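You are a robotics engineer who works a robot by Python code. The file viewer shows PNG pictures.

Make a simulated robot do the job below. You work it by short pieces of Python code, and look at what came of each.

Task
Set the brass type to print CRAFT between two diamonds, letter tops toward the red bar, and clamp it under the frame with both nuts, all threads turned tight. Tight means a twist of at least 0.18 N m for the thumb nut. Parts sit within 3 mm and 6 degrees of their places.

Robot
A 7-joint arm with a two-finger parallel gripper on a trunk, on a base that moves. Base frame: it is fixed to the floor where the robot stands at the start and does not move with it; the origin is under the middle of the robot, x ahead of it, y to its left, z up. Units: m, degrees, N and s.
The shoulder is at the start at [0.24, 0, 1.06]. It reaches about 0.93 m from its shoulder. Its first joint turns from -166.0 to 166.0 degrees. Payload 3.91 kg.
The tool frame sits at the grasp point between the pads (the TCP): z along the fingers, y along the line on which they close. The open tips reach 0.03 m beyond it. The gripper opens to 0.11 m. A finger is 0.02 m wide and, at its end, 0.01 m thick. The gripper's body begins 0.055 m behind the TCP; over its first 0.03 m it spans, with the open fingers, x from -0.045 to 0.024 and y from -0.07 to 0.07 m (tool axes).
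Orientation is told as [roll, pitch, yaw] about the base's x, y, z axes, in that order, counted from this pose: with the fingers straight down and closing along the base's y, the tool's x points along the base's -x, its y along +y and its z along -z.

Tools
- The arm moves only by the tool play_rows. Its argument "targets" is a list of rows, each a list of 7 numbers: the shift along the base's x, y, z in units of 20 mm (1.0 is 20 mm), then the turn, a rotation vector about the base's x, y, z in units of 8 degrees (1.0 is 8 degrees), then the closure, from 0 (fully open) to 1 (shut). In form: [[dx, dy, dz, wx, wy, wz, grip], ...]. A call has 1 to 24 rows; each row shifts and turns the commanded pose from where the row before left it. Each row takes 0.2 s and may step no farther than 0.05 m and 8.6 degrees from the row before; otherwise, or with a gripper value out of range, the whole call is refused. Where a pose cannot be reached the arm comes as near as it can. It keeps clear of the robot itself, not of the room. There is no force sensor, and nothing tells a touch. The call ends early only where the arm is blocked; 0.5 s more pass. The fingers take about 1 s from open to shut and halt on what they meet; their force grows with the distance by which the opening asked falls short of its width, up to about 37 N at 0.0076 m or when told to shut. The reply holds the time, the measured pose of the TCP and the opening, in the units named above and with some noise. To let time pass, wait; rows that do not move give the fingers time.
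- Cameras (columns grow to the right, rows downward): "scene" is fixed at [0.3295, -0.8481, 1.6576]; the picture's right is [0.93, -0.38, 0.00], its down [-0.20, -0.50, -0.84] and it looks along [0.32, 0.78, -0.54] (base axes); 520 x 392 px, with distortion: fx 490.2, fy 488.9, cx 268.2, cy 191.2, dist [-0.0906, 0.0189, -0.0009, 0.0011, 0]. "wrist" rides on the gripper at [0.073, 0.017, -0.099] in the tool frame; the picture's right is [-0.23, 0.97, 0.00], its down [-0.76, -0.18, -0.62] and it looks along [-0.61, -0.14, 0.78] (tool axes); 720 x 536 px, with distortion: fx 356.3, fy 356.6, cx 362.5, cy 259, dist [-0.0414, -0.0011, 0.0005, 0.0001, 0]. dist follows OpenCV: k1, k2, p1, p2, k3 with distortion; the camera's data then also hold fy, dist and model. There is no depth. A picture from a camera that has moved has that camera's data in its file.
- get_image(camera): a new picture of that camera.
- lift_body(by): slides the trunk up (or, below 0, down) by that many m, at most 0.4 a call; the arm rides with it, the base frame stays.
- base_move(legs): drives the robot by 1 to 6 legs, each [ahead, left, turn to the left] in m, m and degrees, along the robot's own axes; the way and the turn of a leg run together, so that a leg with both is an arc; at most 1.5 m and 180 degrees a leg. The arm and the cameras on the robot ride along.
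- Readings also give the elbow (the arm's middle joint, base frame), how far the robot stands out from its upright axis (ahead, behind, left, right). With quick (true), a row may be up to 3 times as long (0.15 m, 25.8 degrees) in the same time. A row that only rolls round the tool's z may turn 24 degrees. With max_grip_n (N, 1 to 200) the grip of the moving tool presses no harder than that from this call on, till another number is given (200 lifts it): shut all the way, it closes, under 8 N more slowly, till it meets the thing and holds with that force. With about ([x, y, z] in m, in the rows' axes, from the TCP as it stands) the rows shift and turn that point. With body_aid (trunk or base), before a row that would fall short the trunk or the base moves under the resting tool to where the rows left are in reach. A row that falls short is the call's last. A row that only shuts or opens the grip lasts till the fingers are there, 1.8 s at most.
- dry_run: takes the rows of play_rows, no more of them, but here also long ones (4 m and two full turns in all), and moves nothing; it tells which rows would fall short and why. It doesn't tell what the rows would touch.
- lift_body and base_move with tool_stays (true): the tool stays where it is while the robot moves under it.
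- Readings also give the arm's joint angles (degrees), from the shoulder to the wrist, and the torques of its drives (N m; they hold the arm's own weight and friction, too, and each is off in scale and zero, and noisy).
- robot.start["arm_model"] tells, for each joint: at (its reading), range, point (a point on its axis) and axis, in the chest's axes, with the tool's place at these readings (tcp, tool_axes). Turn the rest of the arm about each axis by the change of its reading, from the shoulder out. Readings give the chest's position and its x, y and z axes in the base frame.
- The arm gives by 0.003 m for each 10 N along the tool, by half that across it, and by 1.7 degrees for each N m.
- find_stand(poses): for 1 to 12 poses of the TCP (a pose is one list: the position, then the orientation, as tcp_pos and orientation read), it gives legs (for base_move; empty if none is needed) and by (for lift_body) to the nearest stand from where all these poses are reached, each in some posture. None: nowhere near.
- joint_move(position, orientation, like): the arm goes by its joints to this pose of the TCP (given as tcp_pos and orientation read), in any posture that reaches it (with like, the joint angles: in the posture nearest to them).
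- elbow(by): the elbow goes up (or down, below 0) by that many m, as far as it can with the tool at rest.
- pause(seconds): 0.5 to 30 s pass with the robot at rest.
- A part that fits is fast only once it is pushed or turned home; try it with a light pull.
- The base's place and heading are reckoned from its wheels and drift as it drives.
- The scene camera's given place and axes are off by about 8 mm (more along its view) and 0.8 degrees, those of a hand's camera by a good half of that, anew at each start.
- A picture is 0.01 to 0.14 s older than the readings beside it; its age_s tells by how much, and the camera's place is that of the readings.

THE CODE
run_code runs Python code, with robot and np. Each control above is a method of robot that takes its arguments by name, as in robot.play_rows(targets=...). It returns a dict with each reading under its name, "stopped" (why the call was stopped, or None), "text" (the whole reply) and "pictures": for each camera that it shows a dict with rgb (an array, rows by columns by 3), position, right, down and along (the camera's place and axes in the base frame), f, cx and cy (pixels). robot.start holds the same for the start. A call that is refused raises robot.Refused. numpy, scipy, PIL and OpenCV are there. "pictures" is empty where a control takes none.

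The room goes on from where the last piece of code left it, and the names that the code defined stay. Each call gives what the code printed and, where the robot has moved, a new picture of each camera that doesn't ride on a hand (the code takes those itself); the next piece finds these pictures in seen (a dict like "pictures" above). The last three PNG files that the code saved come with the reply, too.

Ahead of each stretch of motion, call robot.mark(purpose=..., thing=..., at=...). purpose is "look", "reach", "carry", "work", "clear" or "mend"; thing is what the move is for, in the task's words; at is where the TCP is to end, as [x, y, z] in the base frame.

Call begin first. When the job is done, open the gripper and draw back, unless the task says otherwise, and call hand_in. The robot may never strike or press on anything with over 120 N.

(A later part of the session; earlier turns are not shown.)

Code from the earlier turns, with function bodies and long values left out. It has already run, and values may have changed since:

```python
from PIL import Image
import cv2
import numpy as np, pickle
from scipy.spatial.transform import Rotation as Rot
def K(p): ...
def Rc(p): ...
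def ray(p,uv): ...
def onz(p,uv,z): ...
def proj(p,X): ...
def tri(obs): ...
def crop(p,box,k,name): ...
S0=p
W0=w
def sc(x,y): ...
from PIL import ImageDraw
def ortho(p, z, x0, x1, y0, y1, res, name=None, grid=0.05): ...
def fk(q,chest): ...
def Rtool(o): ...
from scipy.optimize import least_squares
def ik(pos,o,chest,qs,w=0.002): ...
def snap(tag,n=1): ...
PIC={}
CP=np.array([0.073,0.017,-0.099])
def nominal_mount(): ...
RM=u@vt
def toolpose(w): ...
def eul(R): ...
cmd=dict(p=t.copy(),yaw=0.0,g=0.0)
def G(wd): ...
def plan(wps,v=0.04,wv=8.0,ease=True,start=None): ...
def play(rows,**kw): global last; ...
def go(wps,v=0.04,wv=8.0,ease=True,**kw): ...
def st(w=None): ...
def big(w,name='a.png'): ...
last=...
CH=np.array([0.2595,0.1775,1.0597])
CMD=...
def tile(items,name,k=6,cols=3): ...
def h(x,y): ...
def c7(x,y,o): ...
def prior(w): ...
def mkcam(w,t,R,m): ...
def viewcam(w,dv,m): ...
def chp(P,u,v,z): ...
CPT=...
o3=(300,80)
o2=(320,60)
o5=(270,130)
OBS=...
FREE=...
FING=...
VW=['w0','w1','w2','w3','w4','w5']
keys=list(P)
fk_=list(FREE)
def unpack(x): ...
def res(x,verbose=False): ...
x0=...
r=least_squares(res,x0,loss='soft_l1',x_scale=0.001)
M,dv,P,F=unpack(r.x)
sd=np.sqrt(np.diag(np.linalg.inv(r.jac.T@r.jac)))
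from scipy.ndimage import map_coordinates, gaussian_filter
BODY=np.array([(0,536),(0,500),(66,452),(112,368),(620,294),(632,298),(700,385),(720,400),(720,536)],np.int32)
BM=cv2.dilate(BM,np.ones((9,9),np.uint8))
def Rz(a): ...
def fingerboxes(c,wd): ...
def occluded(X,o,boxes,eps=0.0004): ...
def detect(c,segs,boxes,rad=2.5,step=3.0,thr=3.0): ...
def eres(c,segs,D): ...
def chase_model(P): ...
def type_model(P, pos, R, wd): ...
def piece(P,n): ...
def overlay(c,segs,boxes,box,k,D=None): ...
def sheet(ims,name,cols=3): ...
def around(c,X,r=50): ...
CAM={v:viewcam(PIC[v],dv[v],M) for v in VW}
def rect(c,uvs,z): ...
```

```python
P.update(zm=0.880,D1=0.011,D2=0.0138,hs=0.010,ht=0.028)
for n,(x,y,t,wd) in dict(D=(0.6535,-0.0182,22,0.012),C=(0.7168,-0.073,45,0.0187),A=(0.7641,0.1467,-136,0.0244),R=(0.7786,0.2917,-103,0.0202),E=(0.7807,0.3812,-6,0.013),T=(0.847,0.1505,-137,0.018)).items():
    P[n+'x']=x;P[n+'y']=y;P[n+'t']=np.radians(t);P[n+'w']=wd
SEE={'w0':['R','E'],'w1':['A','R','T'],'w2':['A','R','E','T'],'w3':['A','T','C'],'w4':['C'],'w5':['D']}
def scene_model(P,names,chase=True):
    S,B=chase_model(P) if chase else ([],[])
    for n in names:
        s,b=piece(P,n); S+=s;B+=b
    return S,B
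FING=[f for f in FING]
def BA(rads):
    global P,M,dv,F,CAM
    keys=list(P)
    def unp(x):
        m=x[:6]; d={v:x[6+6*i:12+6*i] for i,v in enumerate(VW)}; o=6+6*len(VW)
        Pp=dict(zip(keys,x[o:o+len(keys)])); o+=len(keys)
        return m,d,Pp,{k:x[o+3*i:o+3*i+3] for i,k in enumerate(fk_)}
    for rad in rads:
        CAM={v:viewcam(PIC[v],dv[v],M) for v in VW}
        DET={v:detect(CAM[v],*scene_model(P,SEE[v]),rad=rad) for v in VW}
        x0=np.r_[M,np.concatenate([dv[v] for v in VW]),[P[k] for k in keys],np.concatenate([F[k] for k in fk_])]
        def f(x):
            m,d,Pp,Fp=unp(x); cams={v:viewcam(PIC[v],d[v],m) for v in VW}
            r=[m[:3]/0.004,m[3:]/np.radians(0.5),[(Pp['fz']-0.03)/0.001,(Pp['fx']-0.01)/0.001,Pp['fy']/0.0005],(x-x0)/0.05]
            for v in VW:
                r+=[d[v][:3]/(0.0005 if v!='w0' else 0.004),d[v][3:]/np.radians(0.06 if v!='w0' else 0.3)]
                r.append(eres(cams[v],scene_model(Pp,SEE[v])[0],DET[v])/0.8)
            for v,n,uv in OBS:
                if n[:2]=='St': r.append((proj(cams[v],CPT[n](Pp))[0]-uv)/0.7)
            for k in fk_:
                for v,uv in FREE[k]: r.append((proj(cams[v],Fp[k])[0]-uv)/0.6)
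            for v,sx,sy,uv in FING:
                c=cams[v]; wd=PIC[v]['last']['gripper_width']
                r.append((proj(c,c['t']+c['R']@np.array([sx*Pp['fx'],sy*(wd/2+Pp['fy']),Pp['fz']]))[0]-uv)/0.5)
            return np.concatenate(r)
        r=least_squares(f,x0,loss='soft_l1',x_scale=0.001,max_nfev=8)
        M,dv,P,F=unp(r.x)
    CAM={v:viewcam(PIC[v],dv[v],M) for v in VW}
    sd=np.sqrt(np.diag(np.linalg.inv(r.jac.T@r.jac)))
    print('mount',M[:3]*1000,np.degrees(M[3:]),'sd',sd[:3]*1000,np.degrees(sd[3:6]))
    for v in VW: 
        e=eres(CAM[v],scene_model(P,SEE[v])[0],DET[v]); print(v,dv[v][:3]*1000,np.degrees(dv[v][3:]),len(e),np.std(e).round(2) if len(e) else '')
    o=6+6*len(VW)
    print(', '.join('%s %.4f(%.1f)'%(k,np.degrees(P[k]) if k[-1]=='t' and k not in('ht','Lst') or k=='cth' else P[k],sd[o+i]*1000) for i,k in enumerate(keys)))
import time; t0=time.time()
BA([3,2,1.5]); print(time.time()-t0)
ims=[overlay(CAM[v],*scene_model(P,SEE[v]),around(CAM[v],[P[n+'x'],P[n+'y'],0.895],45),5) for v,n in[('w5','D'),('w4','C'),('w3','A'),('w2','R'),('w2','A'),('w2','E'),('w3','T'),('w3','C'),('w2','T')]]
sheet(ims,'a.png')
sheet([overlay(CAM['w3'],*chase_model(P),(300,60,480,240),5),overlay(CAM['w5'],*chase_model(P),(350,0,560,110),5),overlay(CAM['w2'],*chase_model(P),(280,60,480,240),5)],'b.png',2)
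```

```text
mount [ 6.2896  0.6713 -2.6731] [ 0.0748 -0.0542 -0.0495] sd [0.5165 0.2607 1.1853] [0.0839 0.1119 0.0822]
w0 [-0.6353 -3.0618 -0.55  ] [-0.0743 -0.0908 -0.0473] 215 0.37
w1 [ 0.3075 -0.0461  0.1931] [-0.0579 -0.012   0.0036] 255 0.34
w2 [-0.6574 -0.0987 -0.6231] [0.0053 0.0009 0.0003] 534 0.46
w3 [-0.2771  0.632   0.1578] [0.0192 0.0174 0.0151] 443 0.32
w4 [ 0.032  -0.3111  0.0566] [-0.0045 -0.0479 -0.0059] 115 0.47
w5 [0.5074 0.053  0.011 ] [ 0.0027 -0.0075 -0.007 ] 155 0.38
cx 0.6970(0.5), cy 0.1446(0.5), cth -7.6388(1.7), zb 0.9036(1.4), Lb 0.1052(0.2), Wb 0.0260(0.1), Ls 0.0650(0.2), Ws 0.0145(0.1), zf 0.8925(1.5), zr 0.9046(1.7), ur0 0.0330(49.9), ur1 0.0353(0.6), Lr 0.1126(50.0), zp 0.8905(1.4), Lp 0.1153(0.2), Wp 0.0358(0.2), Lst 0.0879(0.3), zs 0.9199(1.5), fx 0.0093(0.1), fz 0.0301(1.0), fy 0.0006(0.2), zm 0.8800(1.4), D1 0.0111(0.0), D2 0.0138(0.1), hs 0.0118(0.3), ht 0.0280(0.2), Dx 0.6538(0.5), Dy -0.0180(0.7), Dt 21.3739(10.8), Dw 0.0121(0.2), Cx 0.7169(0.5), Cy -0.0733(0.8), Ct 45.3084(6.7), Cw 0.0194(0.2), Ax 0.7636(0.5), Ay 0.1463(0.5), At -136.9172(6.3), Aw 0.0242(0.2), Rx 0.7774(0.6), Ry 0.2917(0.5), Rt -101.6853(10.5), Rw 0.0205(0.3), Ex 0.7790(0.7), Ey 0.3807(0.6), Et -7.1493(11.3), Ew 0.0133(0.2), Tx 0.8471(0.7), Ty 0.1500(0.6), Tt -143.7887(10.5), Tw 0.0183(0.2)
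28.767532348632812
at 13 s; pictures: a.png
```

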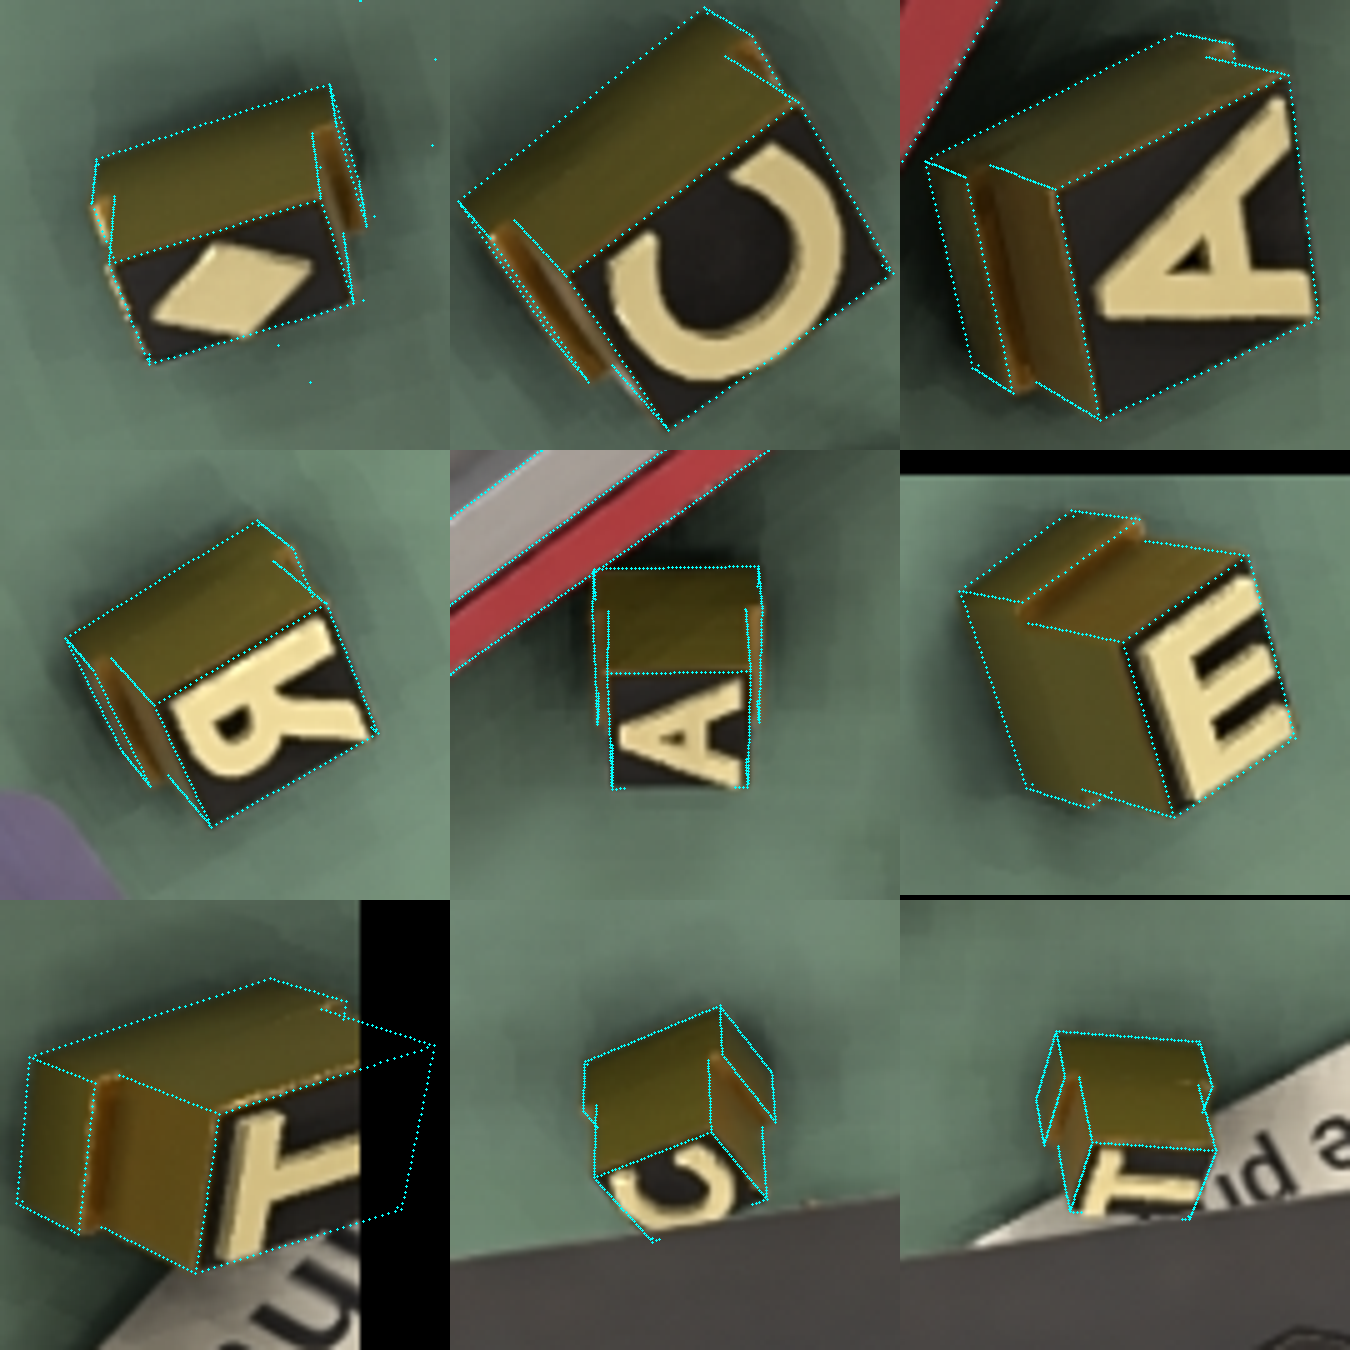

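```python
P['ur0']=0.0275;P['Lr']=0.1134
def shot(tag,n=4):
    w=snap(tag,n); w['cmd']=dict(p=cmd['p'].copy(),yaw=cmd['yaw']); w['pr']=prior(w)
    dv[tag]=np.zeros(6); CAM[tag]=viewcam(w,dv[tag],M)
    print(tag,'t',last['time'],'cmd',cmd['p'],round(cmd['yaw'],2),'read-cmd mm',((w['pr'][0]-cmd['p'])*1000).round(2),eul(w['pr'][1]).round(2),'w',last['gripper_width'],'q',last['joint angles'],'tq',last['joint torques'])
    return w
def held_model(P,c,H,wd):
    # H: offsets along tool x,y of the piece's axis, z of its foot, small turns about tool x,y,z
    Rl=np.array([[0,1,0],[1,0,0],[0,0,-1.]])
    R=c['R']@Rot.from_rotvec(H[3:6]).as_matrix()@Rl
    mid=c['t']+c['R']@np.array([H[0],H[1],H[2]-0.02])
    pos=mid-R@np.array([0,0,0.02])
    return pos,R
def tochase(X): return Rz(-P['cth'])@(np.array(X)-[P['cx'],P['cy'],0])
def fit(tag,static=(),free=(),held=None,H0=None,chase=True,rads=(4,2.5,1.5),freew=False,sp=0.0008,hs=None,extra=None):
    w=PIC[tag]; Pp=dict(P); d=dv[tag].copy(); H=np.array(H0,float) if held else np.zeros(0)
    ks=[n+s for n in free for s in('xytw' if freew else 'xyt')]
    hs=np.array(hs if hs is not None else [0.003,0.0006,0.003,0.006,0.03,0.01])
    def build(d,Pp,H):
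        c=viewcam(w,d,M); S,B=scene_model(Pp,list(static)+list(free),chase)
        if extra: s,b=extra(Pp); S+=s;B+=b
        if held: s,b=type_model(Pp,*held_model(Pp,c,H,Pp[held+'w']),Pp[held+'w']); S+=s;B+=b
        return c,S,B
    for rad in rads:
        c,S,B=build(d,Pp,H); D=detect(c,S,B,rad=rad)
        def un(x):
            q=dict(Pp); q.update(zip(ks,x[6:6+len(ks)])); return x[:6],q,x[6+len(ks):]
        def f(x):
            d_,q,H_=un(x); c,S,B=build(d_,q,H_)
            r=[d_[:3]/sp,d_[3:]/np.radians(0.08),eres(c,S,D)/0.8,(x-x0)/0.1]
            if held: r.append((H_-H0)/hs)
            return np.concatenate(r)
        x0=np.r_[d,[Pp[k] for k in ks],H]
        r=least_squares(f,x0,loss='soft_l1',x_scale=0.001,max_nfev=10); d,Pp,H=un(r.x)
    c,S,B=build(d,Pp,H); e=eres(c,S,D)
    dv[tag]=d; CAM[tag]=c; P.update({k:Pp[k] for k in ks})
    print(' fit n',len(e),'rms %.2f'%np.std(e),'dv',(d[:3]*1000).round(2),np.degrees(d[3:]).round(2),'tool-cmd mm',((c['t']-w['cmd']['p'])*1000).round(2),'yaw %.2f'%eul(c['R'])[2])
    for n in free: print('  ',n,'%.4f %.4f %.2f w %.4f'%(P[n+'x'],P[n+'y'],np.degrees(P[n+'t']),P[n+'w']),'chase uv mm',(tochase([P[n+'x'],P[n+'y'],0])[:2]*1000).round(2),'rel %.2f'%np.degrees(P[n+'t']-P['cth']))
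    out=dict(c=c,S=S,B=B,H=H)
    if held:
        pos,R=held_model(P,c,H,P[held+'w']); out['pos']=pos; out['th']=np.arctan2(R[1,0],R[0,0])
        print('  held H',(H[:3]*1000).round(2),np.degrees(H[3:]).round(2),'foot',pos,'chase uv mm',(tochase(pos)[:2]*1000).round(2),'above floor %.2f'%((pos[2]-P['zf'])*1000),'rel th %.2f'%np.degrees(out['th']-P['cth']),'lean',np.degrees((Rz(-P['cth'])@R[:,2])[:2]).round(2))
    return out
def show(o,name='a.png',box=(230,0,510,300),k=4): overlay(o['c'],o['S'],o['B'],box,k).save(name)
GZ=0.045
def grasp_target(tag,n,off=0.0):
    c=CAM[tag]; yaw=np.degrees(P[n+'t'])-90
    yaw+=360*np.round((cmd['yaw']-yaw)/360)
    xt=-Rz(np.radians(yaw))[:,0]
    tgt=np.array([P[n+'x'],P[n+'y'],P['zm']+GZ])+off*xt
    err=c['t']-PIC[tag]['cmd']['p']
    return tgt-err*[1,1,0.5],yaw
tg,yaw=grasp_target('w5','D'); print(tg,yaw)
robot.mark(purpose='reach',thing='first diamond',at=tg.tolist())
go([(tg+[0,0,0.02],yaw,G(0.04),0.02),(tg,yaw,G(0.036),0.015)])
robot.mark(purpose='reach',thing='first diamond',at=tg.tolist())
play([[0,0,0,0,0,0,1.0]],max_grip_n=15)
w=shot('g1'); o=fit('g1',held='D',H0=[0,0,GZ,0,0,0]); show(o)
```

```text
[ 0.6527 -0.0179  0.9247] -68.62606171516076
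g1 t 15.9 cmd [ 0.6527 -0.0179  0.9247] -68.63 read-cmd mm [0.63 0.15 1.52] [  0.     0.04 -68.8 ] w 0.0224 q [100.2, 96.8, -80.3, 131.5, -78.5, 92.7, -79.1] tq [-1.2, 12.87, 7.99, -3.37, -0.02, -0.32, 0.16]
 fit n 153 rms 0.26 dv [-0.08 -0.86  0.66] [-0.   -0.01 -0.02] tool-cmd mm [ 0.56 -0.72  2.17] yaw -68.82
  held H [ 0.45 -0.08 46.78] [ 0.1  -0.25 -0.13] foot [ 0.653  -0.0182  0.8801] chase uv mm [ -22.02 -167.22] above floor -12.43 rel th 28.95 lean [-0.02  0.23]
at 16 s; pictures: scene, a.png
```

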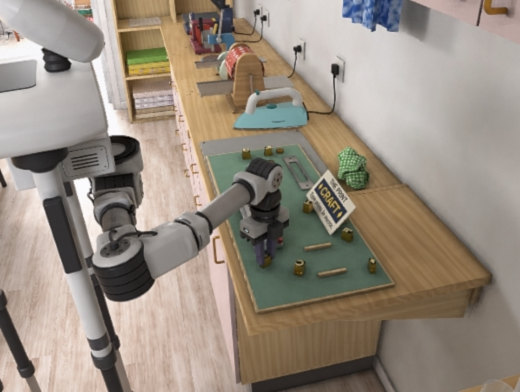

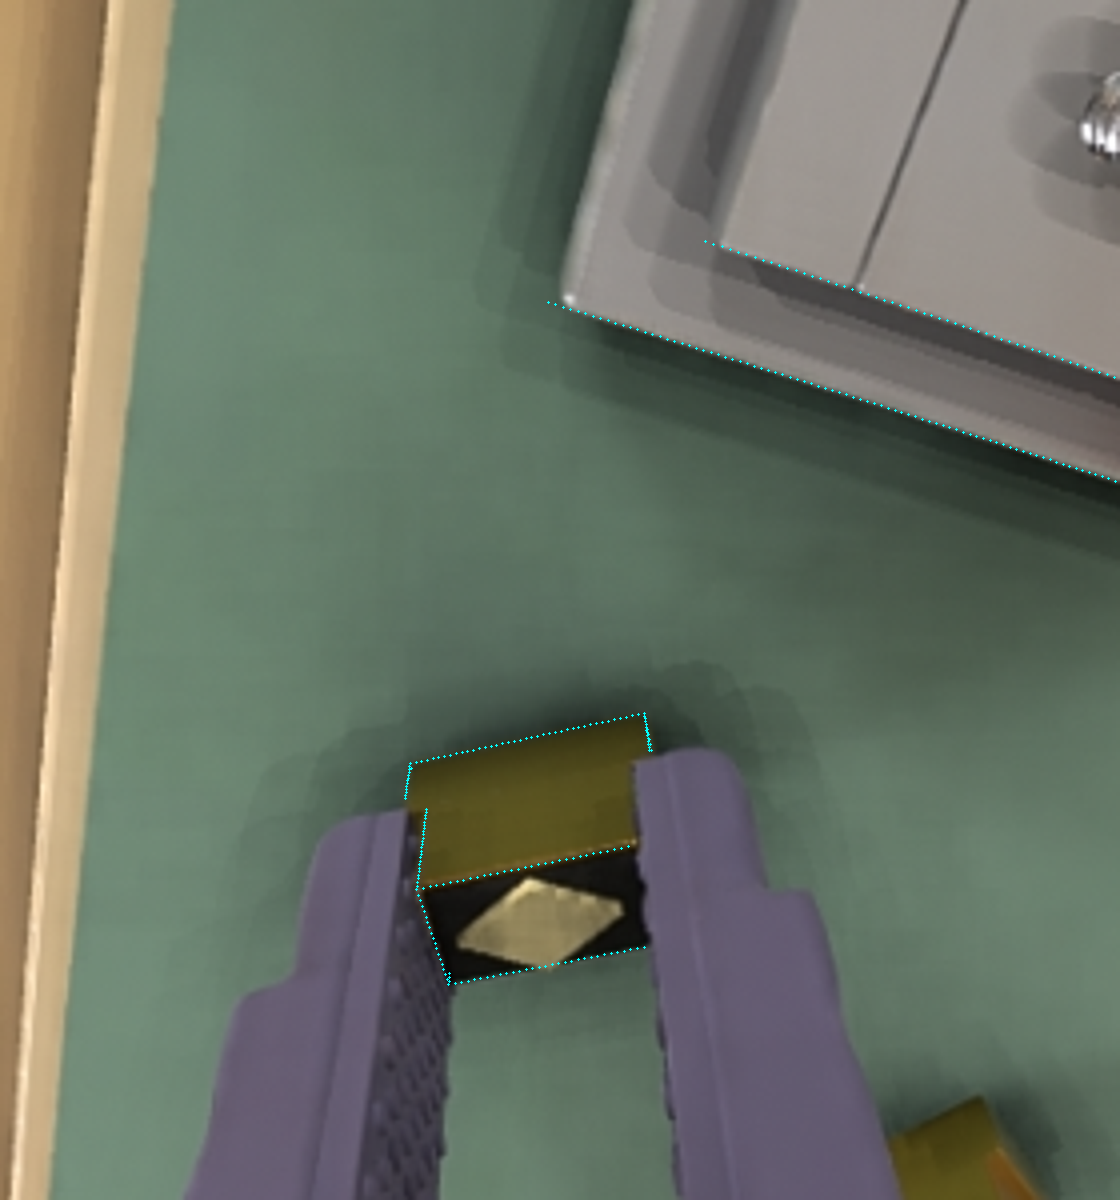

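```python
def infov(c,X):
    cc=(X-np.array(c['position']))@Rc(c).T
    return (cc[:,2]>0.02)&(np.abs(cc[:,0])<1.15*cc[:,2])&(np.abs(cc[:,1])<0.9*cc[:,2])
def detect(c,segs,boxes,rad=2.5,step=3.0,thr=3.0):
    img=c['rgb'].astype(float); out=[]
    o=np.array(c['position']); boxes=boxes+fingerboxes(c,c['last']['gripper_width'])
    ds=np.arange(-rad-1,rad+1.01,0.25)
    for i,(A,B) in enumerate(segs):
        L=np.linalg.norm(B-A)
        if L<0.003: continue
        ts=np.linspace(0.001/L,1-0.001/L,max(3,int(L/0.001)))
        X=A+ts[:,None]*(B-A); k=infov(c,X); ts=ts[k];X=X[k]
        if len(ts)<2: continue
        uv=proj(c,X)
        ok=(uv[:,0]>6)&(uv[:,0]<713)&(uv[:,1]>6)&(uv[:,1]<529)&~occluded(X,o,boxes)
        ok[ok]&=BM[uv[ok,1].astype(int),uv[ok,0].astype(int)]==0
        ts=ts[ok];X=X[ok];uv=uv[ok]
        if len(ts)<2: continue
        Lp=np.minimum(np.linalg.norm(np.diff(uv,axis=0),axis=1),5).sum()
        if Lp<4: continue
        n=int(min(40,len(ts),max(2,Lp/step))); k=np.linspace(0,len(ts)-1,n).round().astype(int); ts=ts[k];X=X[k];uv=uv[k]
        tg=proj(c,X+0.0002*(B-A)/L)-uv; tg/=np.linalg.norm(tg,axis=1,keepdims=True); nn=np.c_[-tg[:,1],tg[:,0]]
        for j in range(n):
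            pts=uv[j]+ds[:,None,None]*nn[j]+np.arange(-1.5,1.6,1)[None,:,None]*tg[j]
            pr=np.stack([map_coordinates(img[...,k],[pts[...,1],pts[...,0]],order=1,mode='nearest').mean(1) for k in range(3)],1)
            g=np.linalg.norm(pr[4:]-pr[:-4],axis=1); dd=ds[2:-2]
            g=gaussian_filter(g,1.0)
            pk=[k for k in range(1,len(g)-1) if g[k]>=g[k-1] and g[k]>g[k+1] and g[k]>thr]
            if not pk: continue
            k=max(pk,key=lambda k:g[k]*np.exp(-0.5*(dd[k]/(rad*0.7))**2))
            sub=0.5*(g[k-1]-g[k+1])/(g[k-1]-2*g[k]+g[k+1])*0.25
            out.append((i,ts[j],*(uv[j]+(dd[k]+sub)*nn[j]),*nn[j],min(1,g[k]/15)*np.sqrt(min(1,12/n))))
    return np.array(out).reshape(-1,7)
def overlay(c,segs,boxes,box,k,D=None):
    I=Image.fromarray(c['rgb']).crop(box).resize(((box[2]-box[0])*k,(box[3]-box[1])*k),Image.BICUBIC); d=ImageDraw.Draw(I)
    o=np.array(c['position']); bx=boxes+fingerboxes(c,c['last']['gripper_width'])
    for A,B in segs:
        n=int(np.linalg.norm(B-A)/0.001)+2; X=A+np.linspace(0,1,n)[:,None]*(B-A); X=X[infov(c,X)]
        if not len(X): continue
        uv=(proj(c,X)-box[:2]+0.5)*k; oc=occluded(X,o,bx)
        for (x,y),q in zip(uv,oc):
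            if not q and -5<x<I.width+5 and -5<y<I.height+5: d.ellipse([x-1,y-1,x+1,y+1],fill=(0,255,255))
    return I
o=fit('g1',held='D',H0=[0,0,GZ,0,0,0],rads=(6,4,2.5,1.5)); show(o,'b.png',(300,0,620,160),4)
H=o['H'].copy()
YS=np.degrees(P['cth'])-90
def place_target(H,v,above):
    yaw=YS+np.degrees(H[5])
    R=Rtool([0,0,yaw]); foot=chp(P,0,v,P['zf']+above)
    return foot-R@np.array([H[0],H[1],H[2]]),yaw
vD=-0.065+0.0019+0.006
tg,yaw=place_target(H,vD,0.0155); tg=tg-[0,0,0.0015]; print(tg,yaw)
p0=cmd['p'].copy()
robot.mark(purpose='carry',thing='first diamond',at=tg.tolist())
go([(p0+[0,0,0.035],cmd['yaw'],1,0.025),([p0[0]+0.008,p0[1]+0.02,0.98],cmd['yaw']-6,1,0.03),([tg[0]-0.002,tg[1]-0.012,0.98],yaw+2,1,0.03),(tg+[0,0,0.014],yaw,1,0.02),(tg,yaw,1,0.012)])
w=shot('h1'); o=fit('h1',held='D',H0=H,rads=(6,4,2.5,1.5)); show(o)
```

```text
fit n 255 rms 0.37 dv [-0.82 -0.85  0.06] [-0.02 -0.13 -0.  ] tool-cmd mm [-0.18 -0.71  1.57] yaw -68.80
  held H [ 0.55  0.04 46.6 ] [ 0.03 -0.33 -0.17] foot [ 0.6525 -0.0181  0.8797] chase uv mm [ -22.56 -167.18] above floor -12.86 rel th 29.01 lean [-0.25  0.27]
[0.6893 0.0874 0.9532] -97.8126401169353
h1 t 18.1 cmd [0.6893 0.0874 0.9532] -97.81 read-cmd mm [ 1.3  -0.12  2.13] [ -0.04   0.18 -97.96] w 0.0224 q [84.8, 108.0, -79.5, 131.9, -69.6, 85.4, -34.1] tq [-0.65, 11.22, 7.03, -4.65, -0.22, -0.43, 0.24]
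 fit n 331 rms 0.26 dv [-0.54  0.1  -0.  ] [ 0.03 -0.01  0.03] tool-cmd mm [ 0.76 -0.02  2.12] yaw -97.93
  held H [ 1.26  0.22 45.49] [ 0.06 -0.64 -0.25] foot [0.6904 0.0886 0.9098] chase uv mm [  0.88 -56.37] above floor 17.24 rel th -0.05 lean [0.1  0.43]
at 18 s; pictures: scene, b.png, a.png
```

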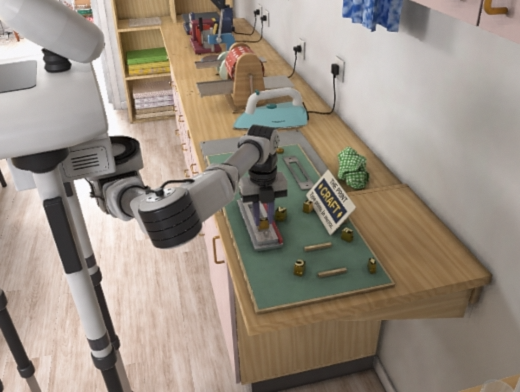

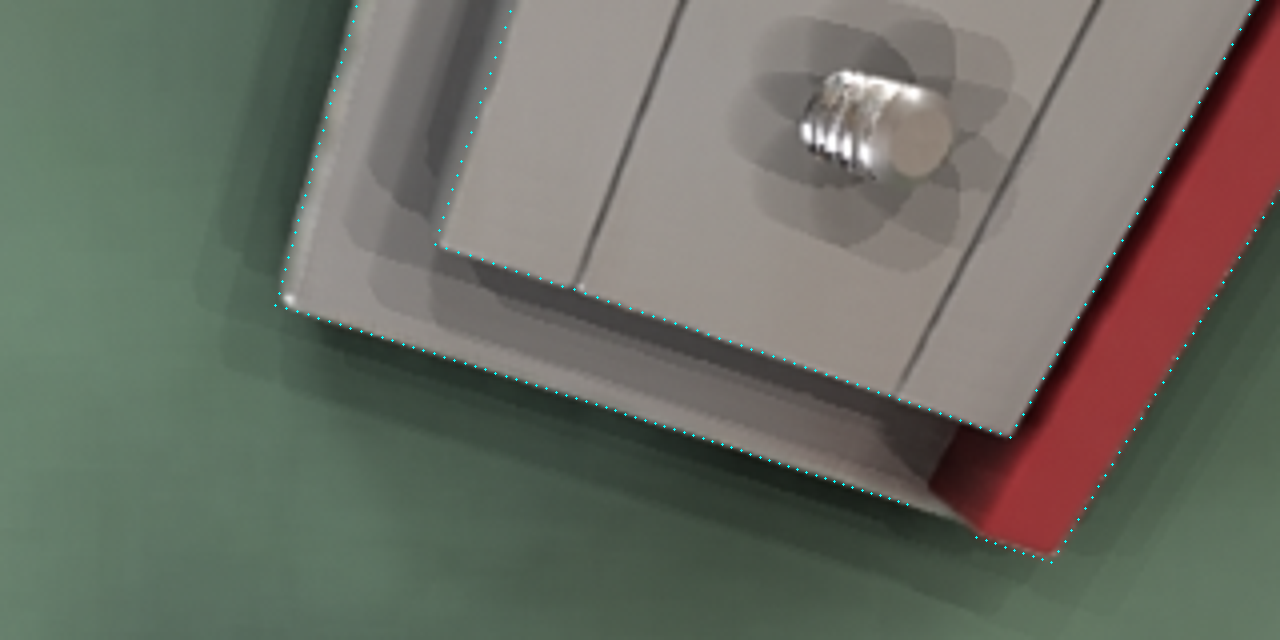

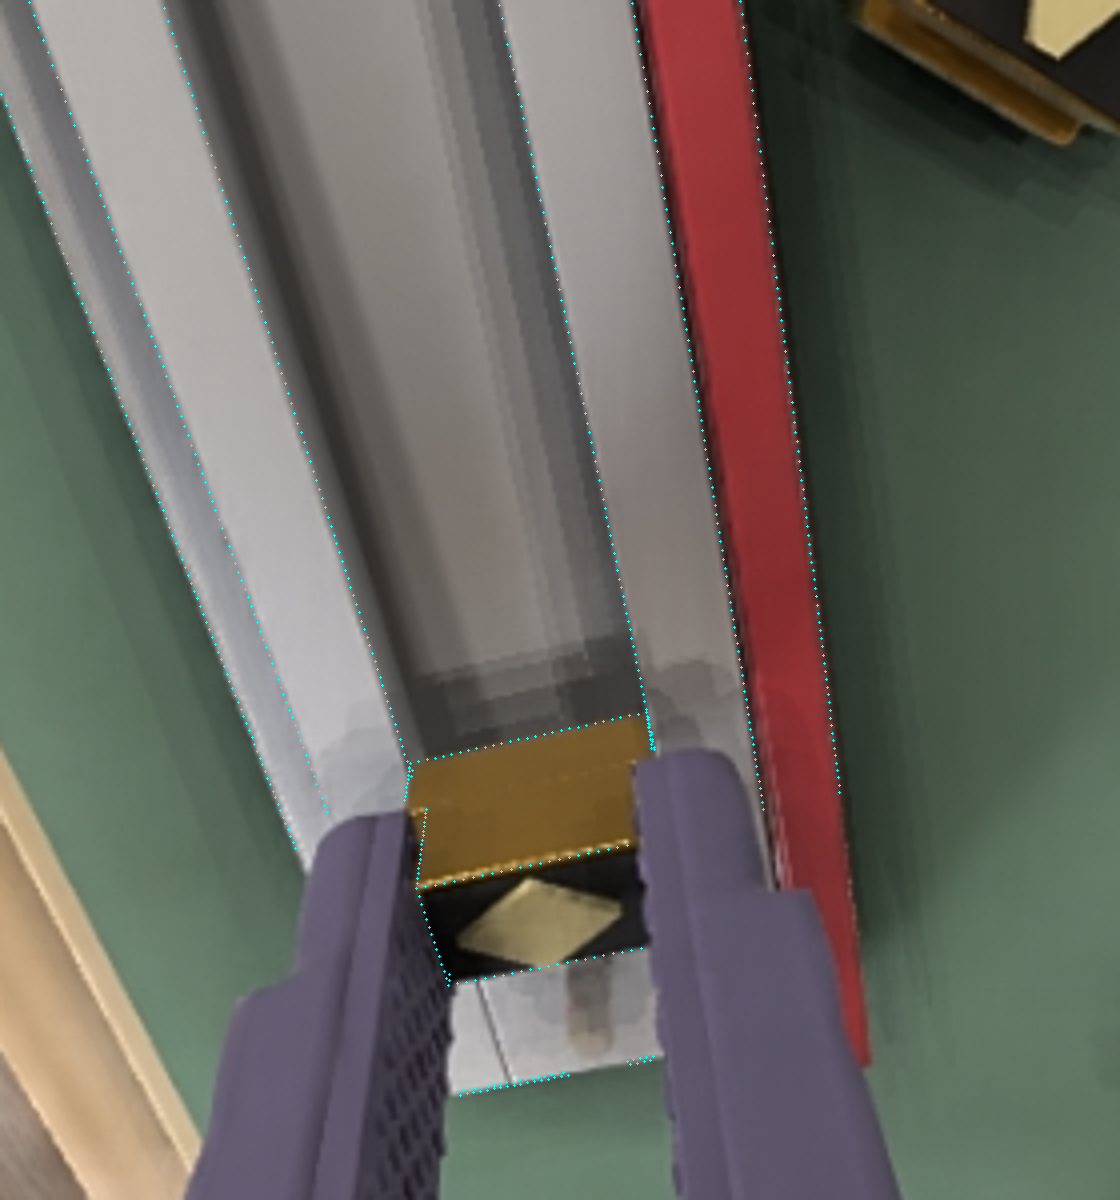

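```python
TIGHT=[0.0003,0.0003,0.0003,0.003,0.01,0.005]
o=fit('h1',held='D',H0=H,rads=(2.5,1.5),hs=TIGHT)
def corr(o,v,above):
    uvz=tochase(o['pos']); d=Rz(P['cth'])@np.array([-uvz[0],v-uvz[1],0]); d[2]=P['zf']+above-o['pos'][2]
    return d,-np.degrees(o['th']-P['cth'])
d,dy=corr(o,vD,0.0125); print(d,dy)
tg=cmd['p']+d
robot.mark(purpose='carry',thing='first diamond',at=tg.tolist())
go([(tg,cmd['yaw'],1,0.003)])
w=shot('h1b'); o=fit('h1b',held='D',H0=H,rads=(4,2.5,1.5),hs=TIGHT); show(o)
```

```text
fit n 330 rms 0.27 dv [-0.54  0.1  -0.  ] [ 0.03 -0.01  0.03] tool-cmd mm [ 0.76 -0.02  2.12] yaw -97.93
  held H [ 0.66  0.02 46.5 ] [ 0.   -0.36 -0.19] foot [0.6902 0.0881 0.9088] chase uv mm [  0.71 -56.87] above floor 16.23 rel th -0.10 lean [0.04 0.16]
[-0.0007 -0.0001 -0.0037] 0.10029126802549984
h1b t 19.0 cmd [0.6886 0.0873 0.9494] -97.81 read-cmd mm [0.68 0.07 2.24] [ -0.07   0.11 -97.92] w 0.0224 q [85.0, 107.8, -79.9, 132.3, -70.0, 85.2, -34.0] tq [-0.53, 12.05, 7.91, -6.04, 0.1, -0.23, 0.16]
 fit n 318 rms 0.23 dv [-0.55 -0.06  0.24] [ 0.   -0.    0.04] tool-cmd mm [0.14 0.   2.48] yaw -97.88
  held H [ 0.62  0.01 46.57] [ 0.04 -0.38 -0.21] foot [0.6888 0.0879 0.9053] chase uv mm [ -0.67 -57.29] above floor 12.78 rel th -0.03 lean [0.11 0.26]
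at 19 s; pictures: scene, a.png
```

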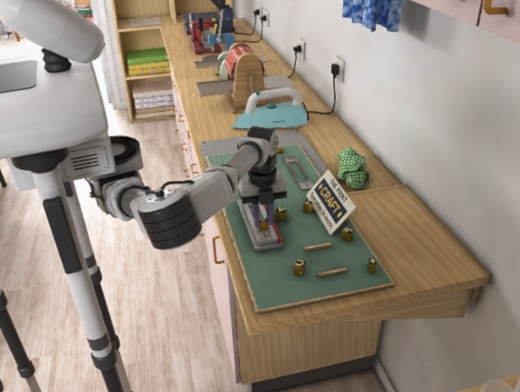

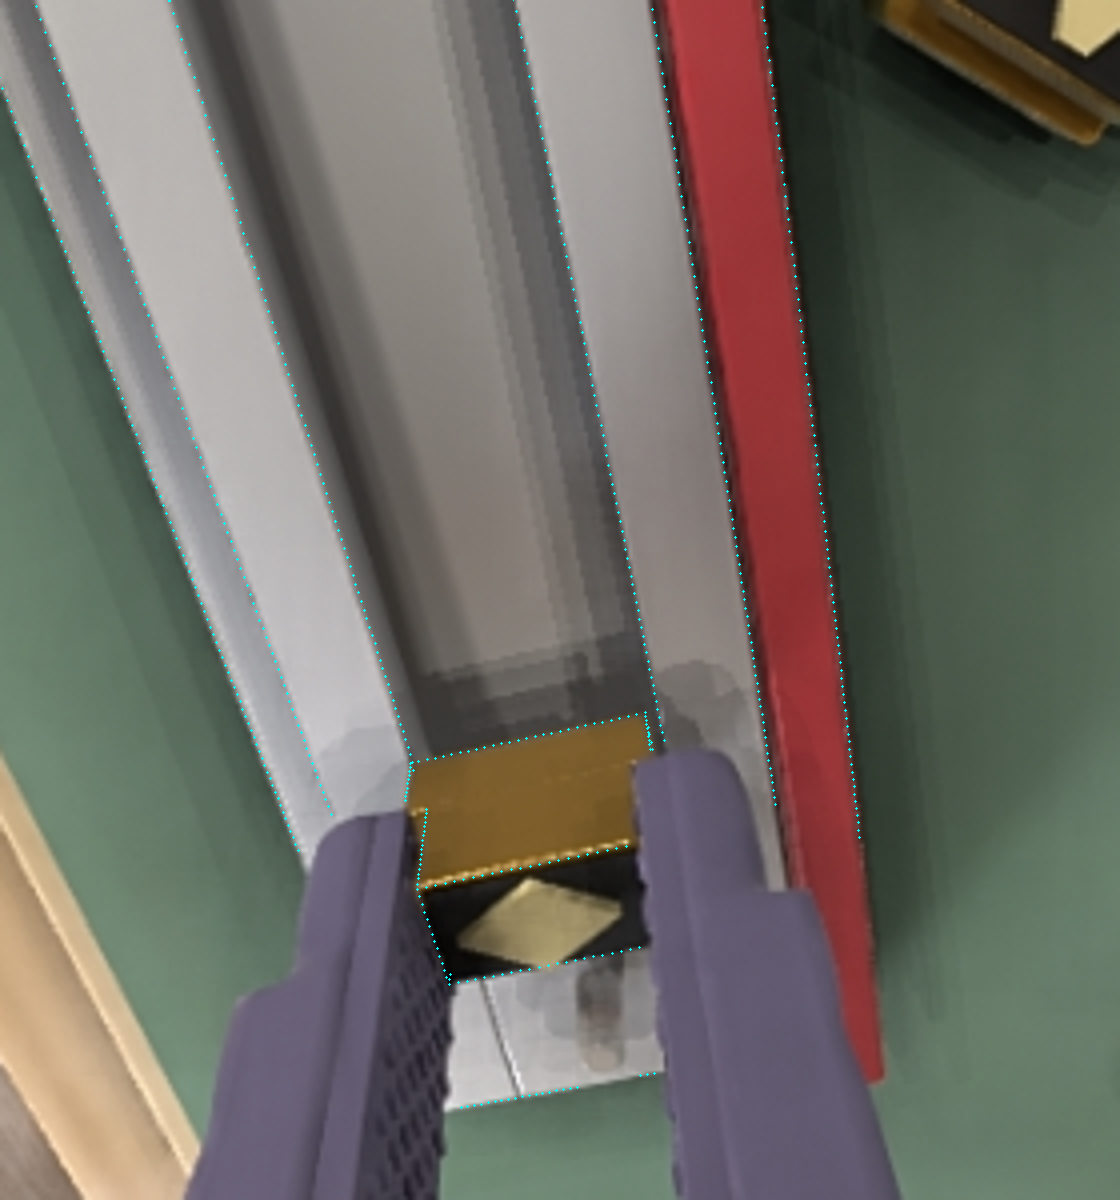

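```python
d,dy=corr(o,vD,-0.0002); d[:2]*=0.85; print(d)
tg=cmd['p']+d
robot.mark(purpose='carry',thing='first diamond',at=tg.tolist())
go([(cmd['p']+[d[0],d[1],-0.0008],cmd['yaw'],1,0.001),(tg,cmd['yaw'],1,0.004)],ease=False)
w=shot('p1'); o=fit('p1',held='D',H0=H,rads=(4,2.5,1.5),hs=[0.0005,0.0003,0.001,0.003,0.02,0.005]); show(o)
```

```text
[ 0.0006  0.0001 -0.013 ]
p1 t 20.3 cmd [0.6892 0.0874 0.9364] -97.81 read-cmd mm [1.59 0.69 2.29] [ -0.03   0.2  -97.83] w 0.0224 q [84.4, 107.1, -81.9, 132.7, -71.9, 84.1, -33.6] tq [-0.67, 11.47, 7.15, -4.97, -0.11, -0.28, 0.14]
 fit n 318 rms 0.25 dv [-0.76 -0.44  0.05] [-0.01 -0.    0.  ] tool-cmd mm [0.84 0.26 2.34] yaw -97.83
  held H [ 0.53 -0.06 46.65] [ 0.08 -0.65 -0.25] foot [0.69   0.0881 0.8921] chase uv mm [  0.5 -56.9] above floor -0.42 rel th 0.06 lean [0.11 0.46]
at 20 s; pictures: scene, a.png
```

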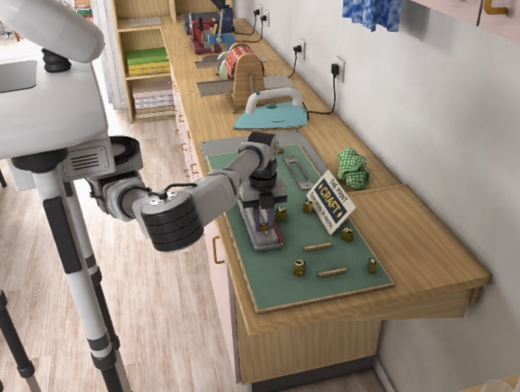

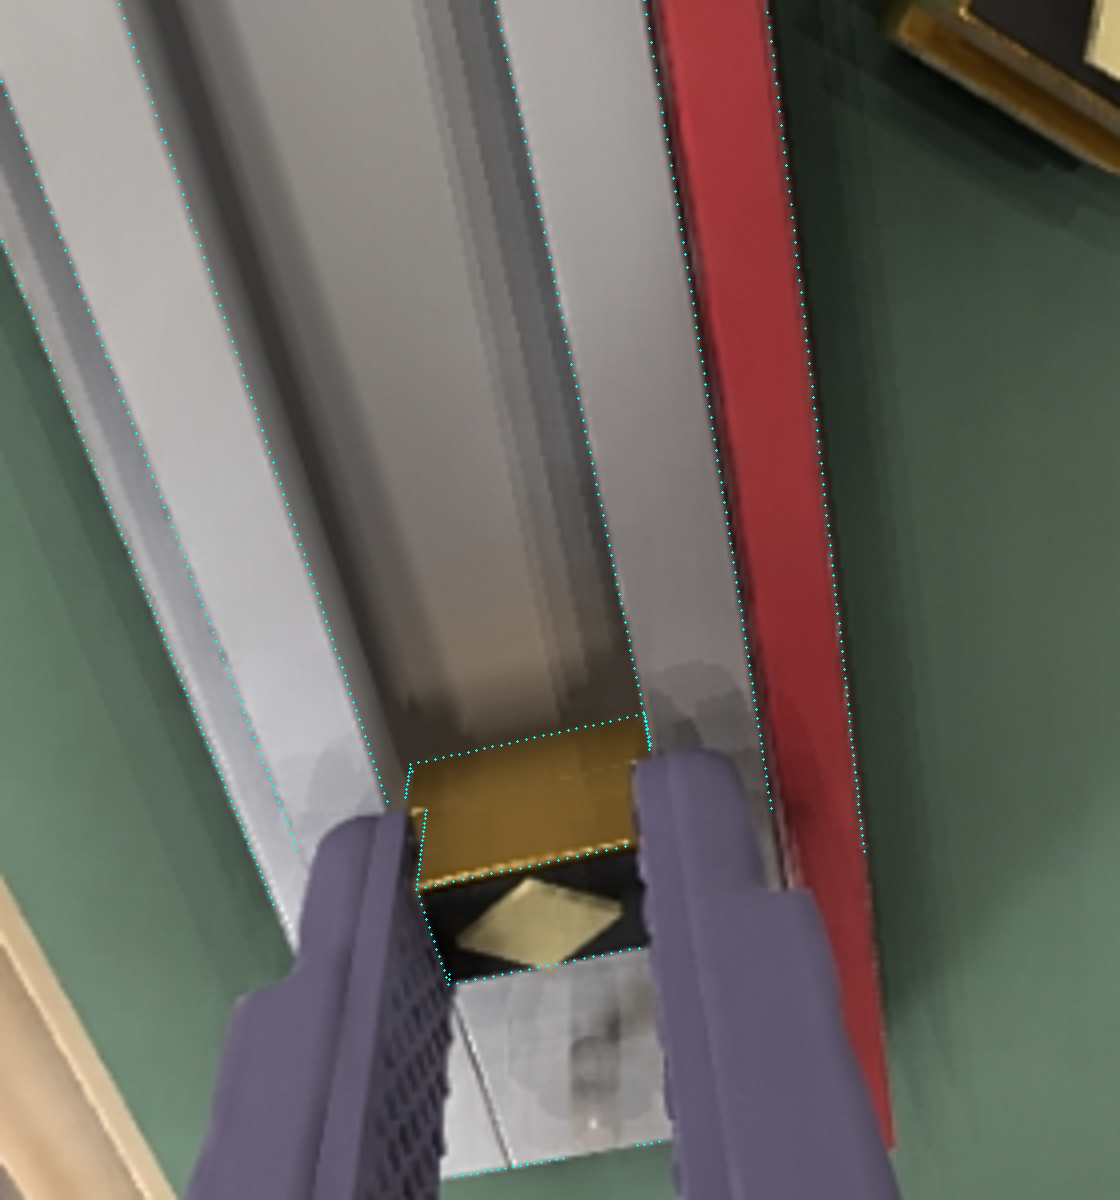

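```python
def release(tag,n,o,seat=0.001,wd=0.034):
    robot.mark(purpose='clear',thing='type '+n,at=(cmd['p']-[0,0,seat]).tolist())
    play([[0,0,-seat/0.02,0,0,0,1.0],[0,0,0,0,0,0,1.0],[0,0,0,0,0,0,G(wd)]])
    P[n+'x'],P[n+'y']=o['pos'][:2]; P[n+'t']=o['th']; P[n+'z']=P['zf']
    w=shot(tag); q=fit(tag,static=[k for k in SET if k!=n],free=[n],rads=(4,2.5,1.5))
    if n not in SET: SET.append(n)
    return q
SET=[]
q=release('r1','D',o); show(q)
def to_pregrasp(n,thing,yaw,via=None,wd=0.044,z=0.965,zt=0.975):
    p0=cmd['p'].copy(); tg=np.array([P[n+'x'],P[n+'y'],z]); dirn=(tg-p0)*[1,1,0]; dirn/=np.linalg.norm(dirn)
    robot.mark(purpose='reach',thing=thing,at=tg.tolist())
    wps=[(p0+[0,0,0.02],cmd['yaw'],cmd['g'],0.02),(np.r_[(p0+dirn*0.015)[:2],zt],cmd['yaw']+np.clip(yaw-cmd['yaw'],-6,6),G(wd),0.03)]
    if via: wps+=via
    wps+=[(tg,yaw,G(wd),0.04)]
    go(wps)
to_pregrasp('C','type C',-44.7)
w=shot('a2'); o=fit('a2',free=['C'],chase=False,rads=(6,4,2.5,1.5),freew=True); show(o,'b.png')
```

```text
r1 t 21.4 cmd [0.6892 0.0874 0.9354] -97.81 read-cmd mm [ 0.86 -0.63  2.31] [  0.02   0.22 -97.89] w 0.0345 q [84.6, 107.0, -82.1, 132.8, -72.1, 84.0, -33.6] tq [-0.27, 11.23, 7.48, -4.25, -0.08, -0.41, 0.21]
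 fit n 371 rms 0.32 dv [-0.32  0.31  0.  ] [-0.   -0.02  0.01] tool-cmd mm [ 0.54 -0.32  2.31] yaw -97.88
   D 0.6900 0.0882 -7.84 w 0.0121 chase uv mm [  0.48 -56.83] rel -0.20
a2 t 23.7 cmd [ 0.7169 -0.0733  0.965 ] -44.7 read-cmd mm [-0.93 -0.02  2.15] [ -0.18  -0.13 -44.56] w 0.0446 q [93.0, 98.0, -77.8, 114.3, -77.8, 97.8, -112.5] tq [-0.34, 12.95, 8.95, -3.45, -0.01, -0.29, 0.2]
 fit n 106 rms 0.48 dv [ 0.   -0.   -0.26] [ 0. -0.  0.] tool-cmd mm [-0.93 -0.02  1.89] yaw -44.56
   C 0.7170 -0.0729 44.32 w 0.0193 chase uv mm [  48.72 -212.85] rel 51.96
at 24 s; pictures: scene, a.png, b.png
```

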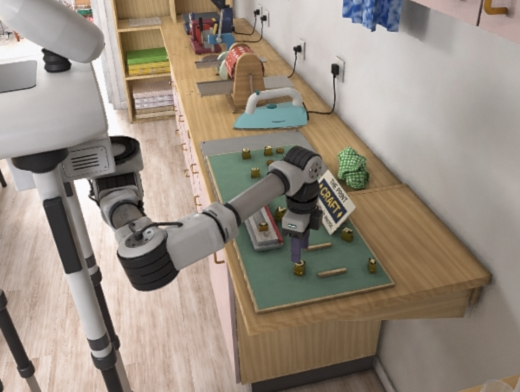

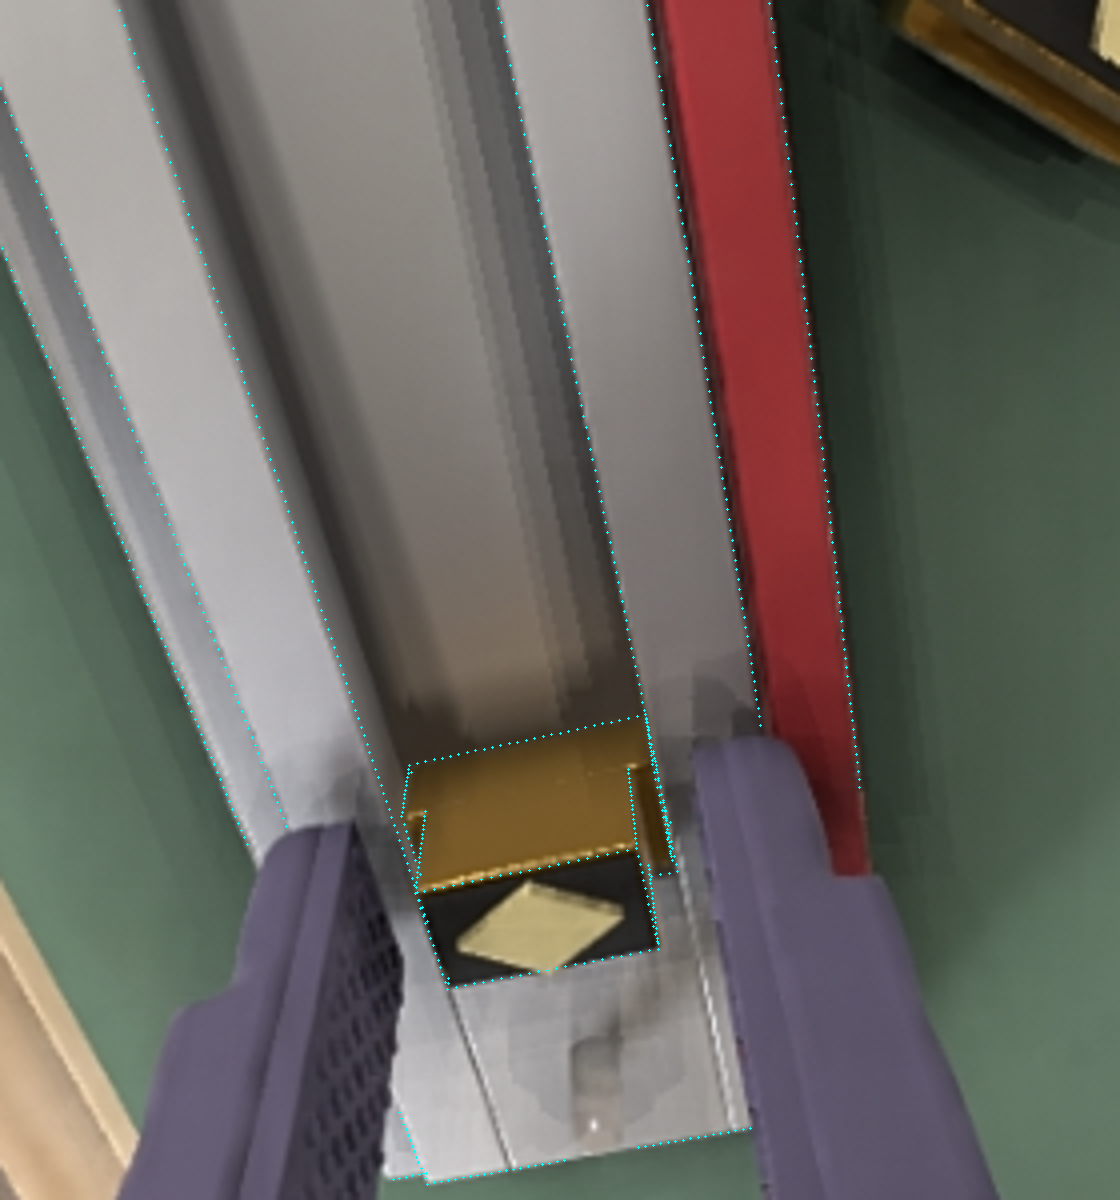

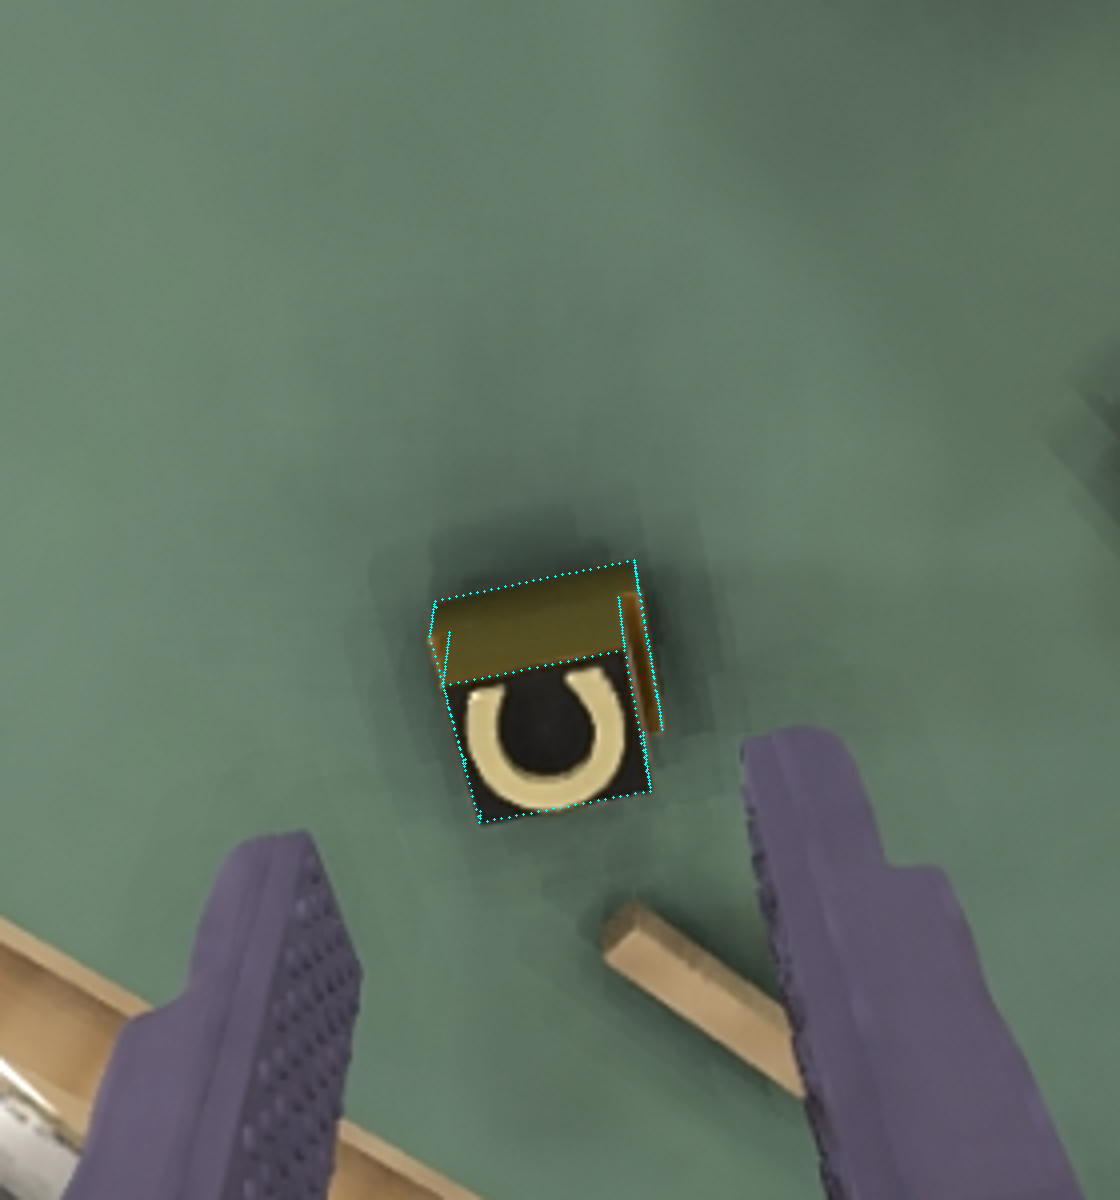

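```python
E0=np.array([0.0003,-0.0001,0.0021]); GZ=0.046
def grasp(tag,gtag,n,thing,off,static=(),chase=False):
    c=CAM[tag]; yaw=np.degrees(P[n+'t'])-90; yaw+=360*np.round((cmd['yaw']-yaw)/360)
    xt=-Rz(np.radians(yaw))[:,0]
    err=0.5*(c['t']-PIC[tag]['cmd']['p'])+0.5*E0; err[2]=E0[2]
    tg=np.array([P[n+'x'],P[n+'y'],P['zm']+GZ])+off*xt-err
    robot.mark(purpose='reach',thing=thing,at=tg.tolist())
    rows,_=plan([(tg+[0,0,0.018],yaw,G(0.038),0.02),(tg,yaw,G(0.034),0.015)])
    play(rows+[[0,0,0,0,0,0,1.0]],max_grip_n=15)
    w=shot(gtag); 
    o=fit(gtag,static=static,held=n,H0=[-off,0,w['pr'][0][2]-P['zm'],0,0,0],chase=chase,rads=(6,4,2.5,1.5),hs=[0.003,0.0005,0.0005,0.003,0.006,0.005])
    return o
def carry(tag,n,thing,H,v,via=None,zt=0.985):
    tg,yaw=place_target(H,v,0.0145); tg=tg-E0
    p0=cmd['p'].copy(); vv=Rz(P['cth'])[:,1]
    dirn=(tg-p0)*[1,1,0]; dirn/=np.linalg.norm(dirn)
    robot.mark(purpose='carry',thing=thing,at=tg.tolist())
    wps=[(p0+[0,0,0.035],cmd['yaw'],1,0.025),(np.r_[(p0+dirn*0.012)[:2],zt],cmd['yaw']+np.clip(yaw-cmd['yaw'],-6,6),1,0.03)]
    if via: wps+=via
    wps+=[(np.r_[(tg+vv*0.008-dirn*0.006)[:2],zt],yaw,1,0.035),(tg+vv*0.004+[0,0,0.012],yaw,1,0.02),(tg,yaw,1,0.008)]
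    go(wps)
    w=shot(tag); o=fit(tag,static=SET,held=n,H0=H,rads=(6,4,2.5,1.5),hs=TIGHT)
    return o
o=grasp('a2','g2','C','type C',0.001); H=o['H'].copy(); show(o,'b.png')
def nextv(prev,n,gap): return tochase([P[prev+'x'],P[prev+'y'],0])[1]+P[prev+'w']/2+gap+P[n+'w']/2
if 0.020<last['gripper_width']<0.024:
    vt=nextv('D','C',0.0011); print(vt)
    o=carry('h2','C','type C',H,vt); show(o)
```

```text
g2 t 26.0 cmd [ 0.7166 -0.0721  0.9239] -45.68 read-cmd mm [0.1  0.48 2.66] [ -0.22   0.02 -45.57] w 0.0225 q [93.2, 95.3, -82.1, 116.0, -81.8, 94.9, -110.9] tq [-0.35, 13.24, 9.01, -3.29, 0.02, -0.23, 0.09]
 fit n 80 rms 0.41 dv [0. 0. 0.] [ 0. -0.  0.] tool-cmd mm [0.1  0.48 2.66] yaw -45.57
  held H [-0.55  0.19 45.81] [-0.06 -0.16  0.23] foot [ 0.7172 -0.072   0.8808] chase uv mm [  48.75 -211.98] above floor -11.78 rel th 51.85 lean [-0.01  0.21]
-0.04000748561250699
h2 t 28.9 cmd [0.6913 0.1056 0.9508] -97.41 read-cmd mm [0.76 0.1  1.01] [  0.02   0.26 -97.27] w 0.0225 q [81.7, 106.0, -79.4, 132.7, -71.0, 86.6, -30.8] tq [-0.36, 11.99, 7.74, -4.8, 0.03, -0.22, 0.17]
 fit n 326 rms 0.27 dv [-0.36 -0.39  1.07] [-0.01  0.01  0.01] tool-cmd mm [ 0.4  -0.29  2.08] yaw -97.25
  held H [-0.43  0.22 45.74] [-0.08 -0.44  0.25] foot [0.6919 0.1049 0.9071] chase uv mm [  0.19 -40.01] above floor 14.54 rel th 0.14 lean [-0.09  0.19]
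at 29 s; pictures: scene, b.png, a.png
```

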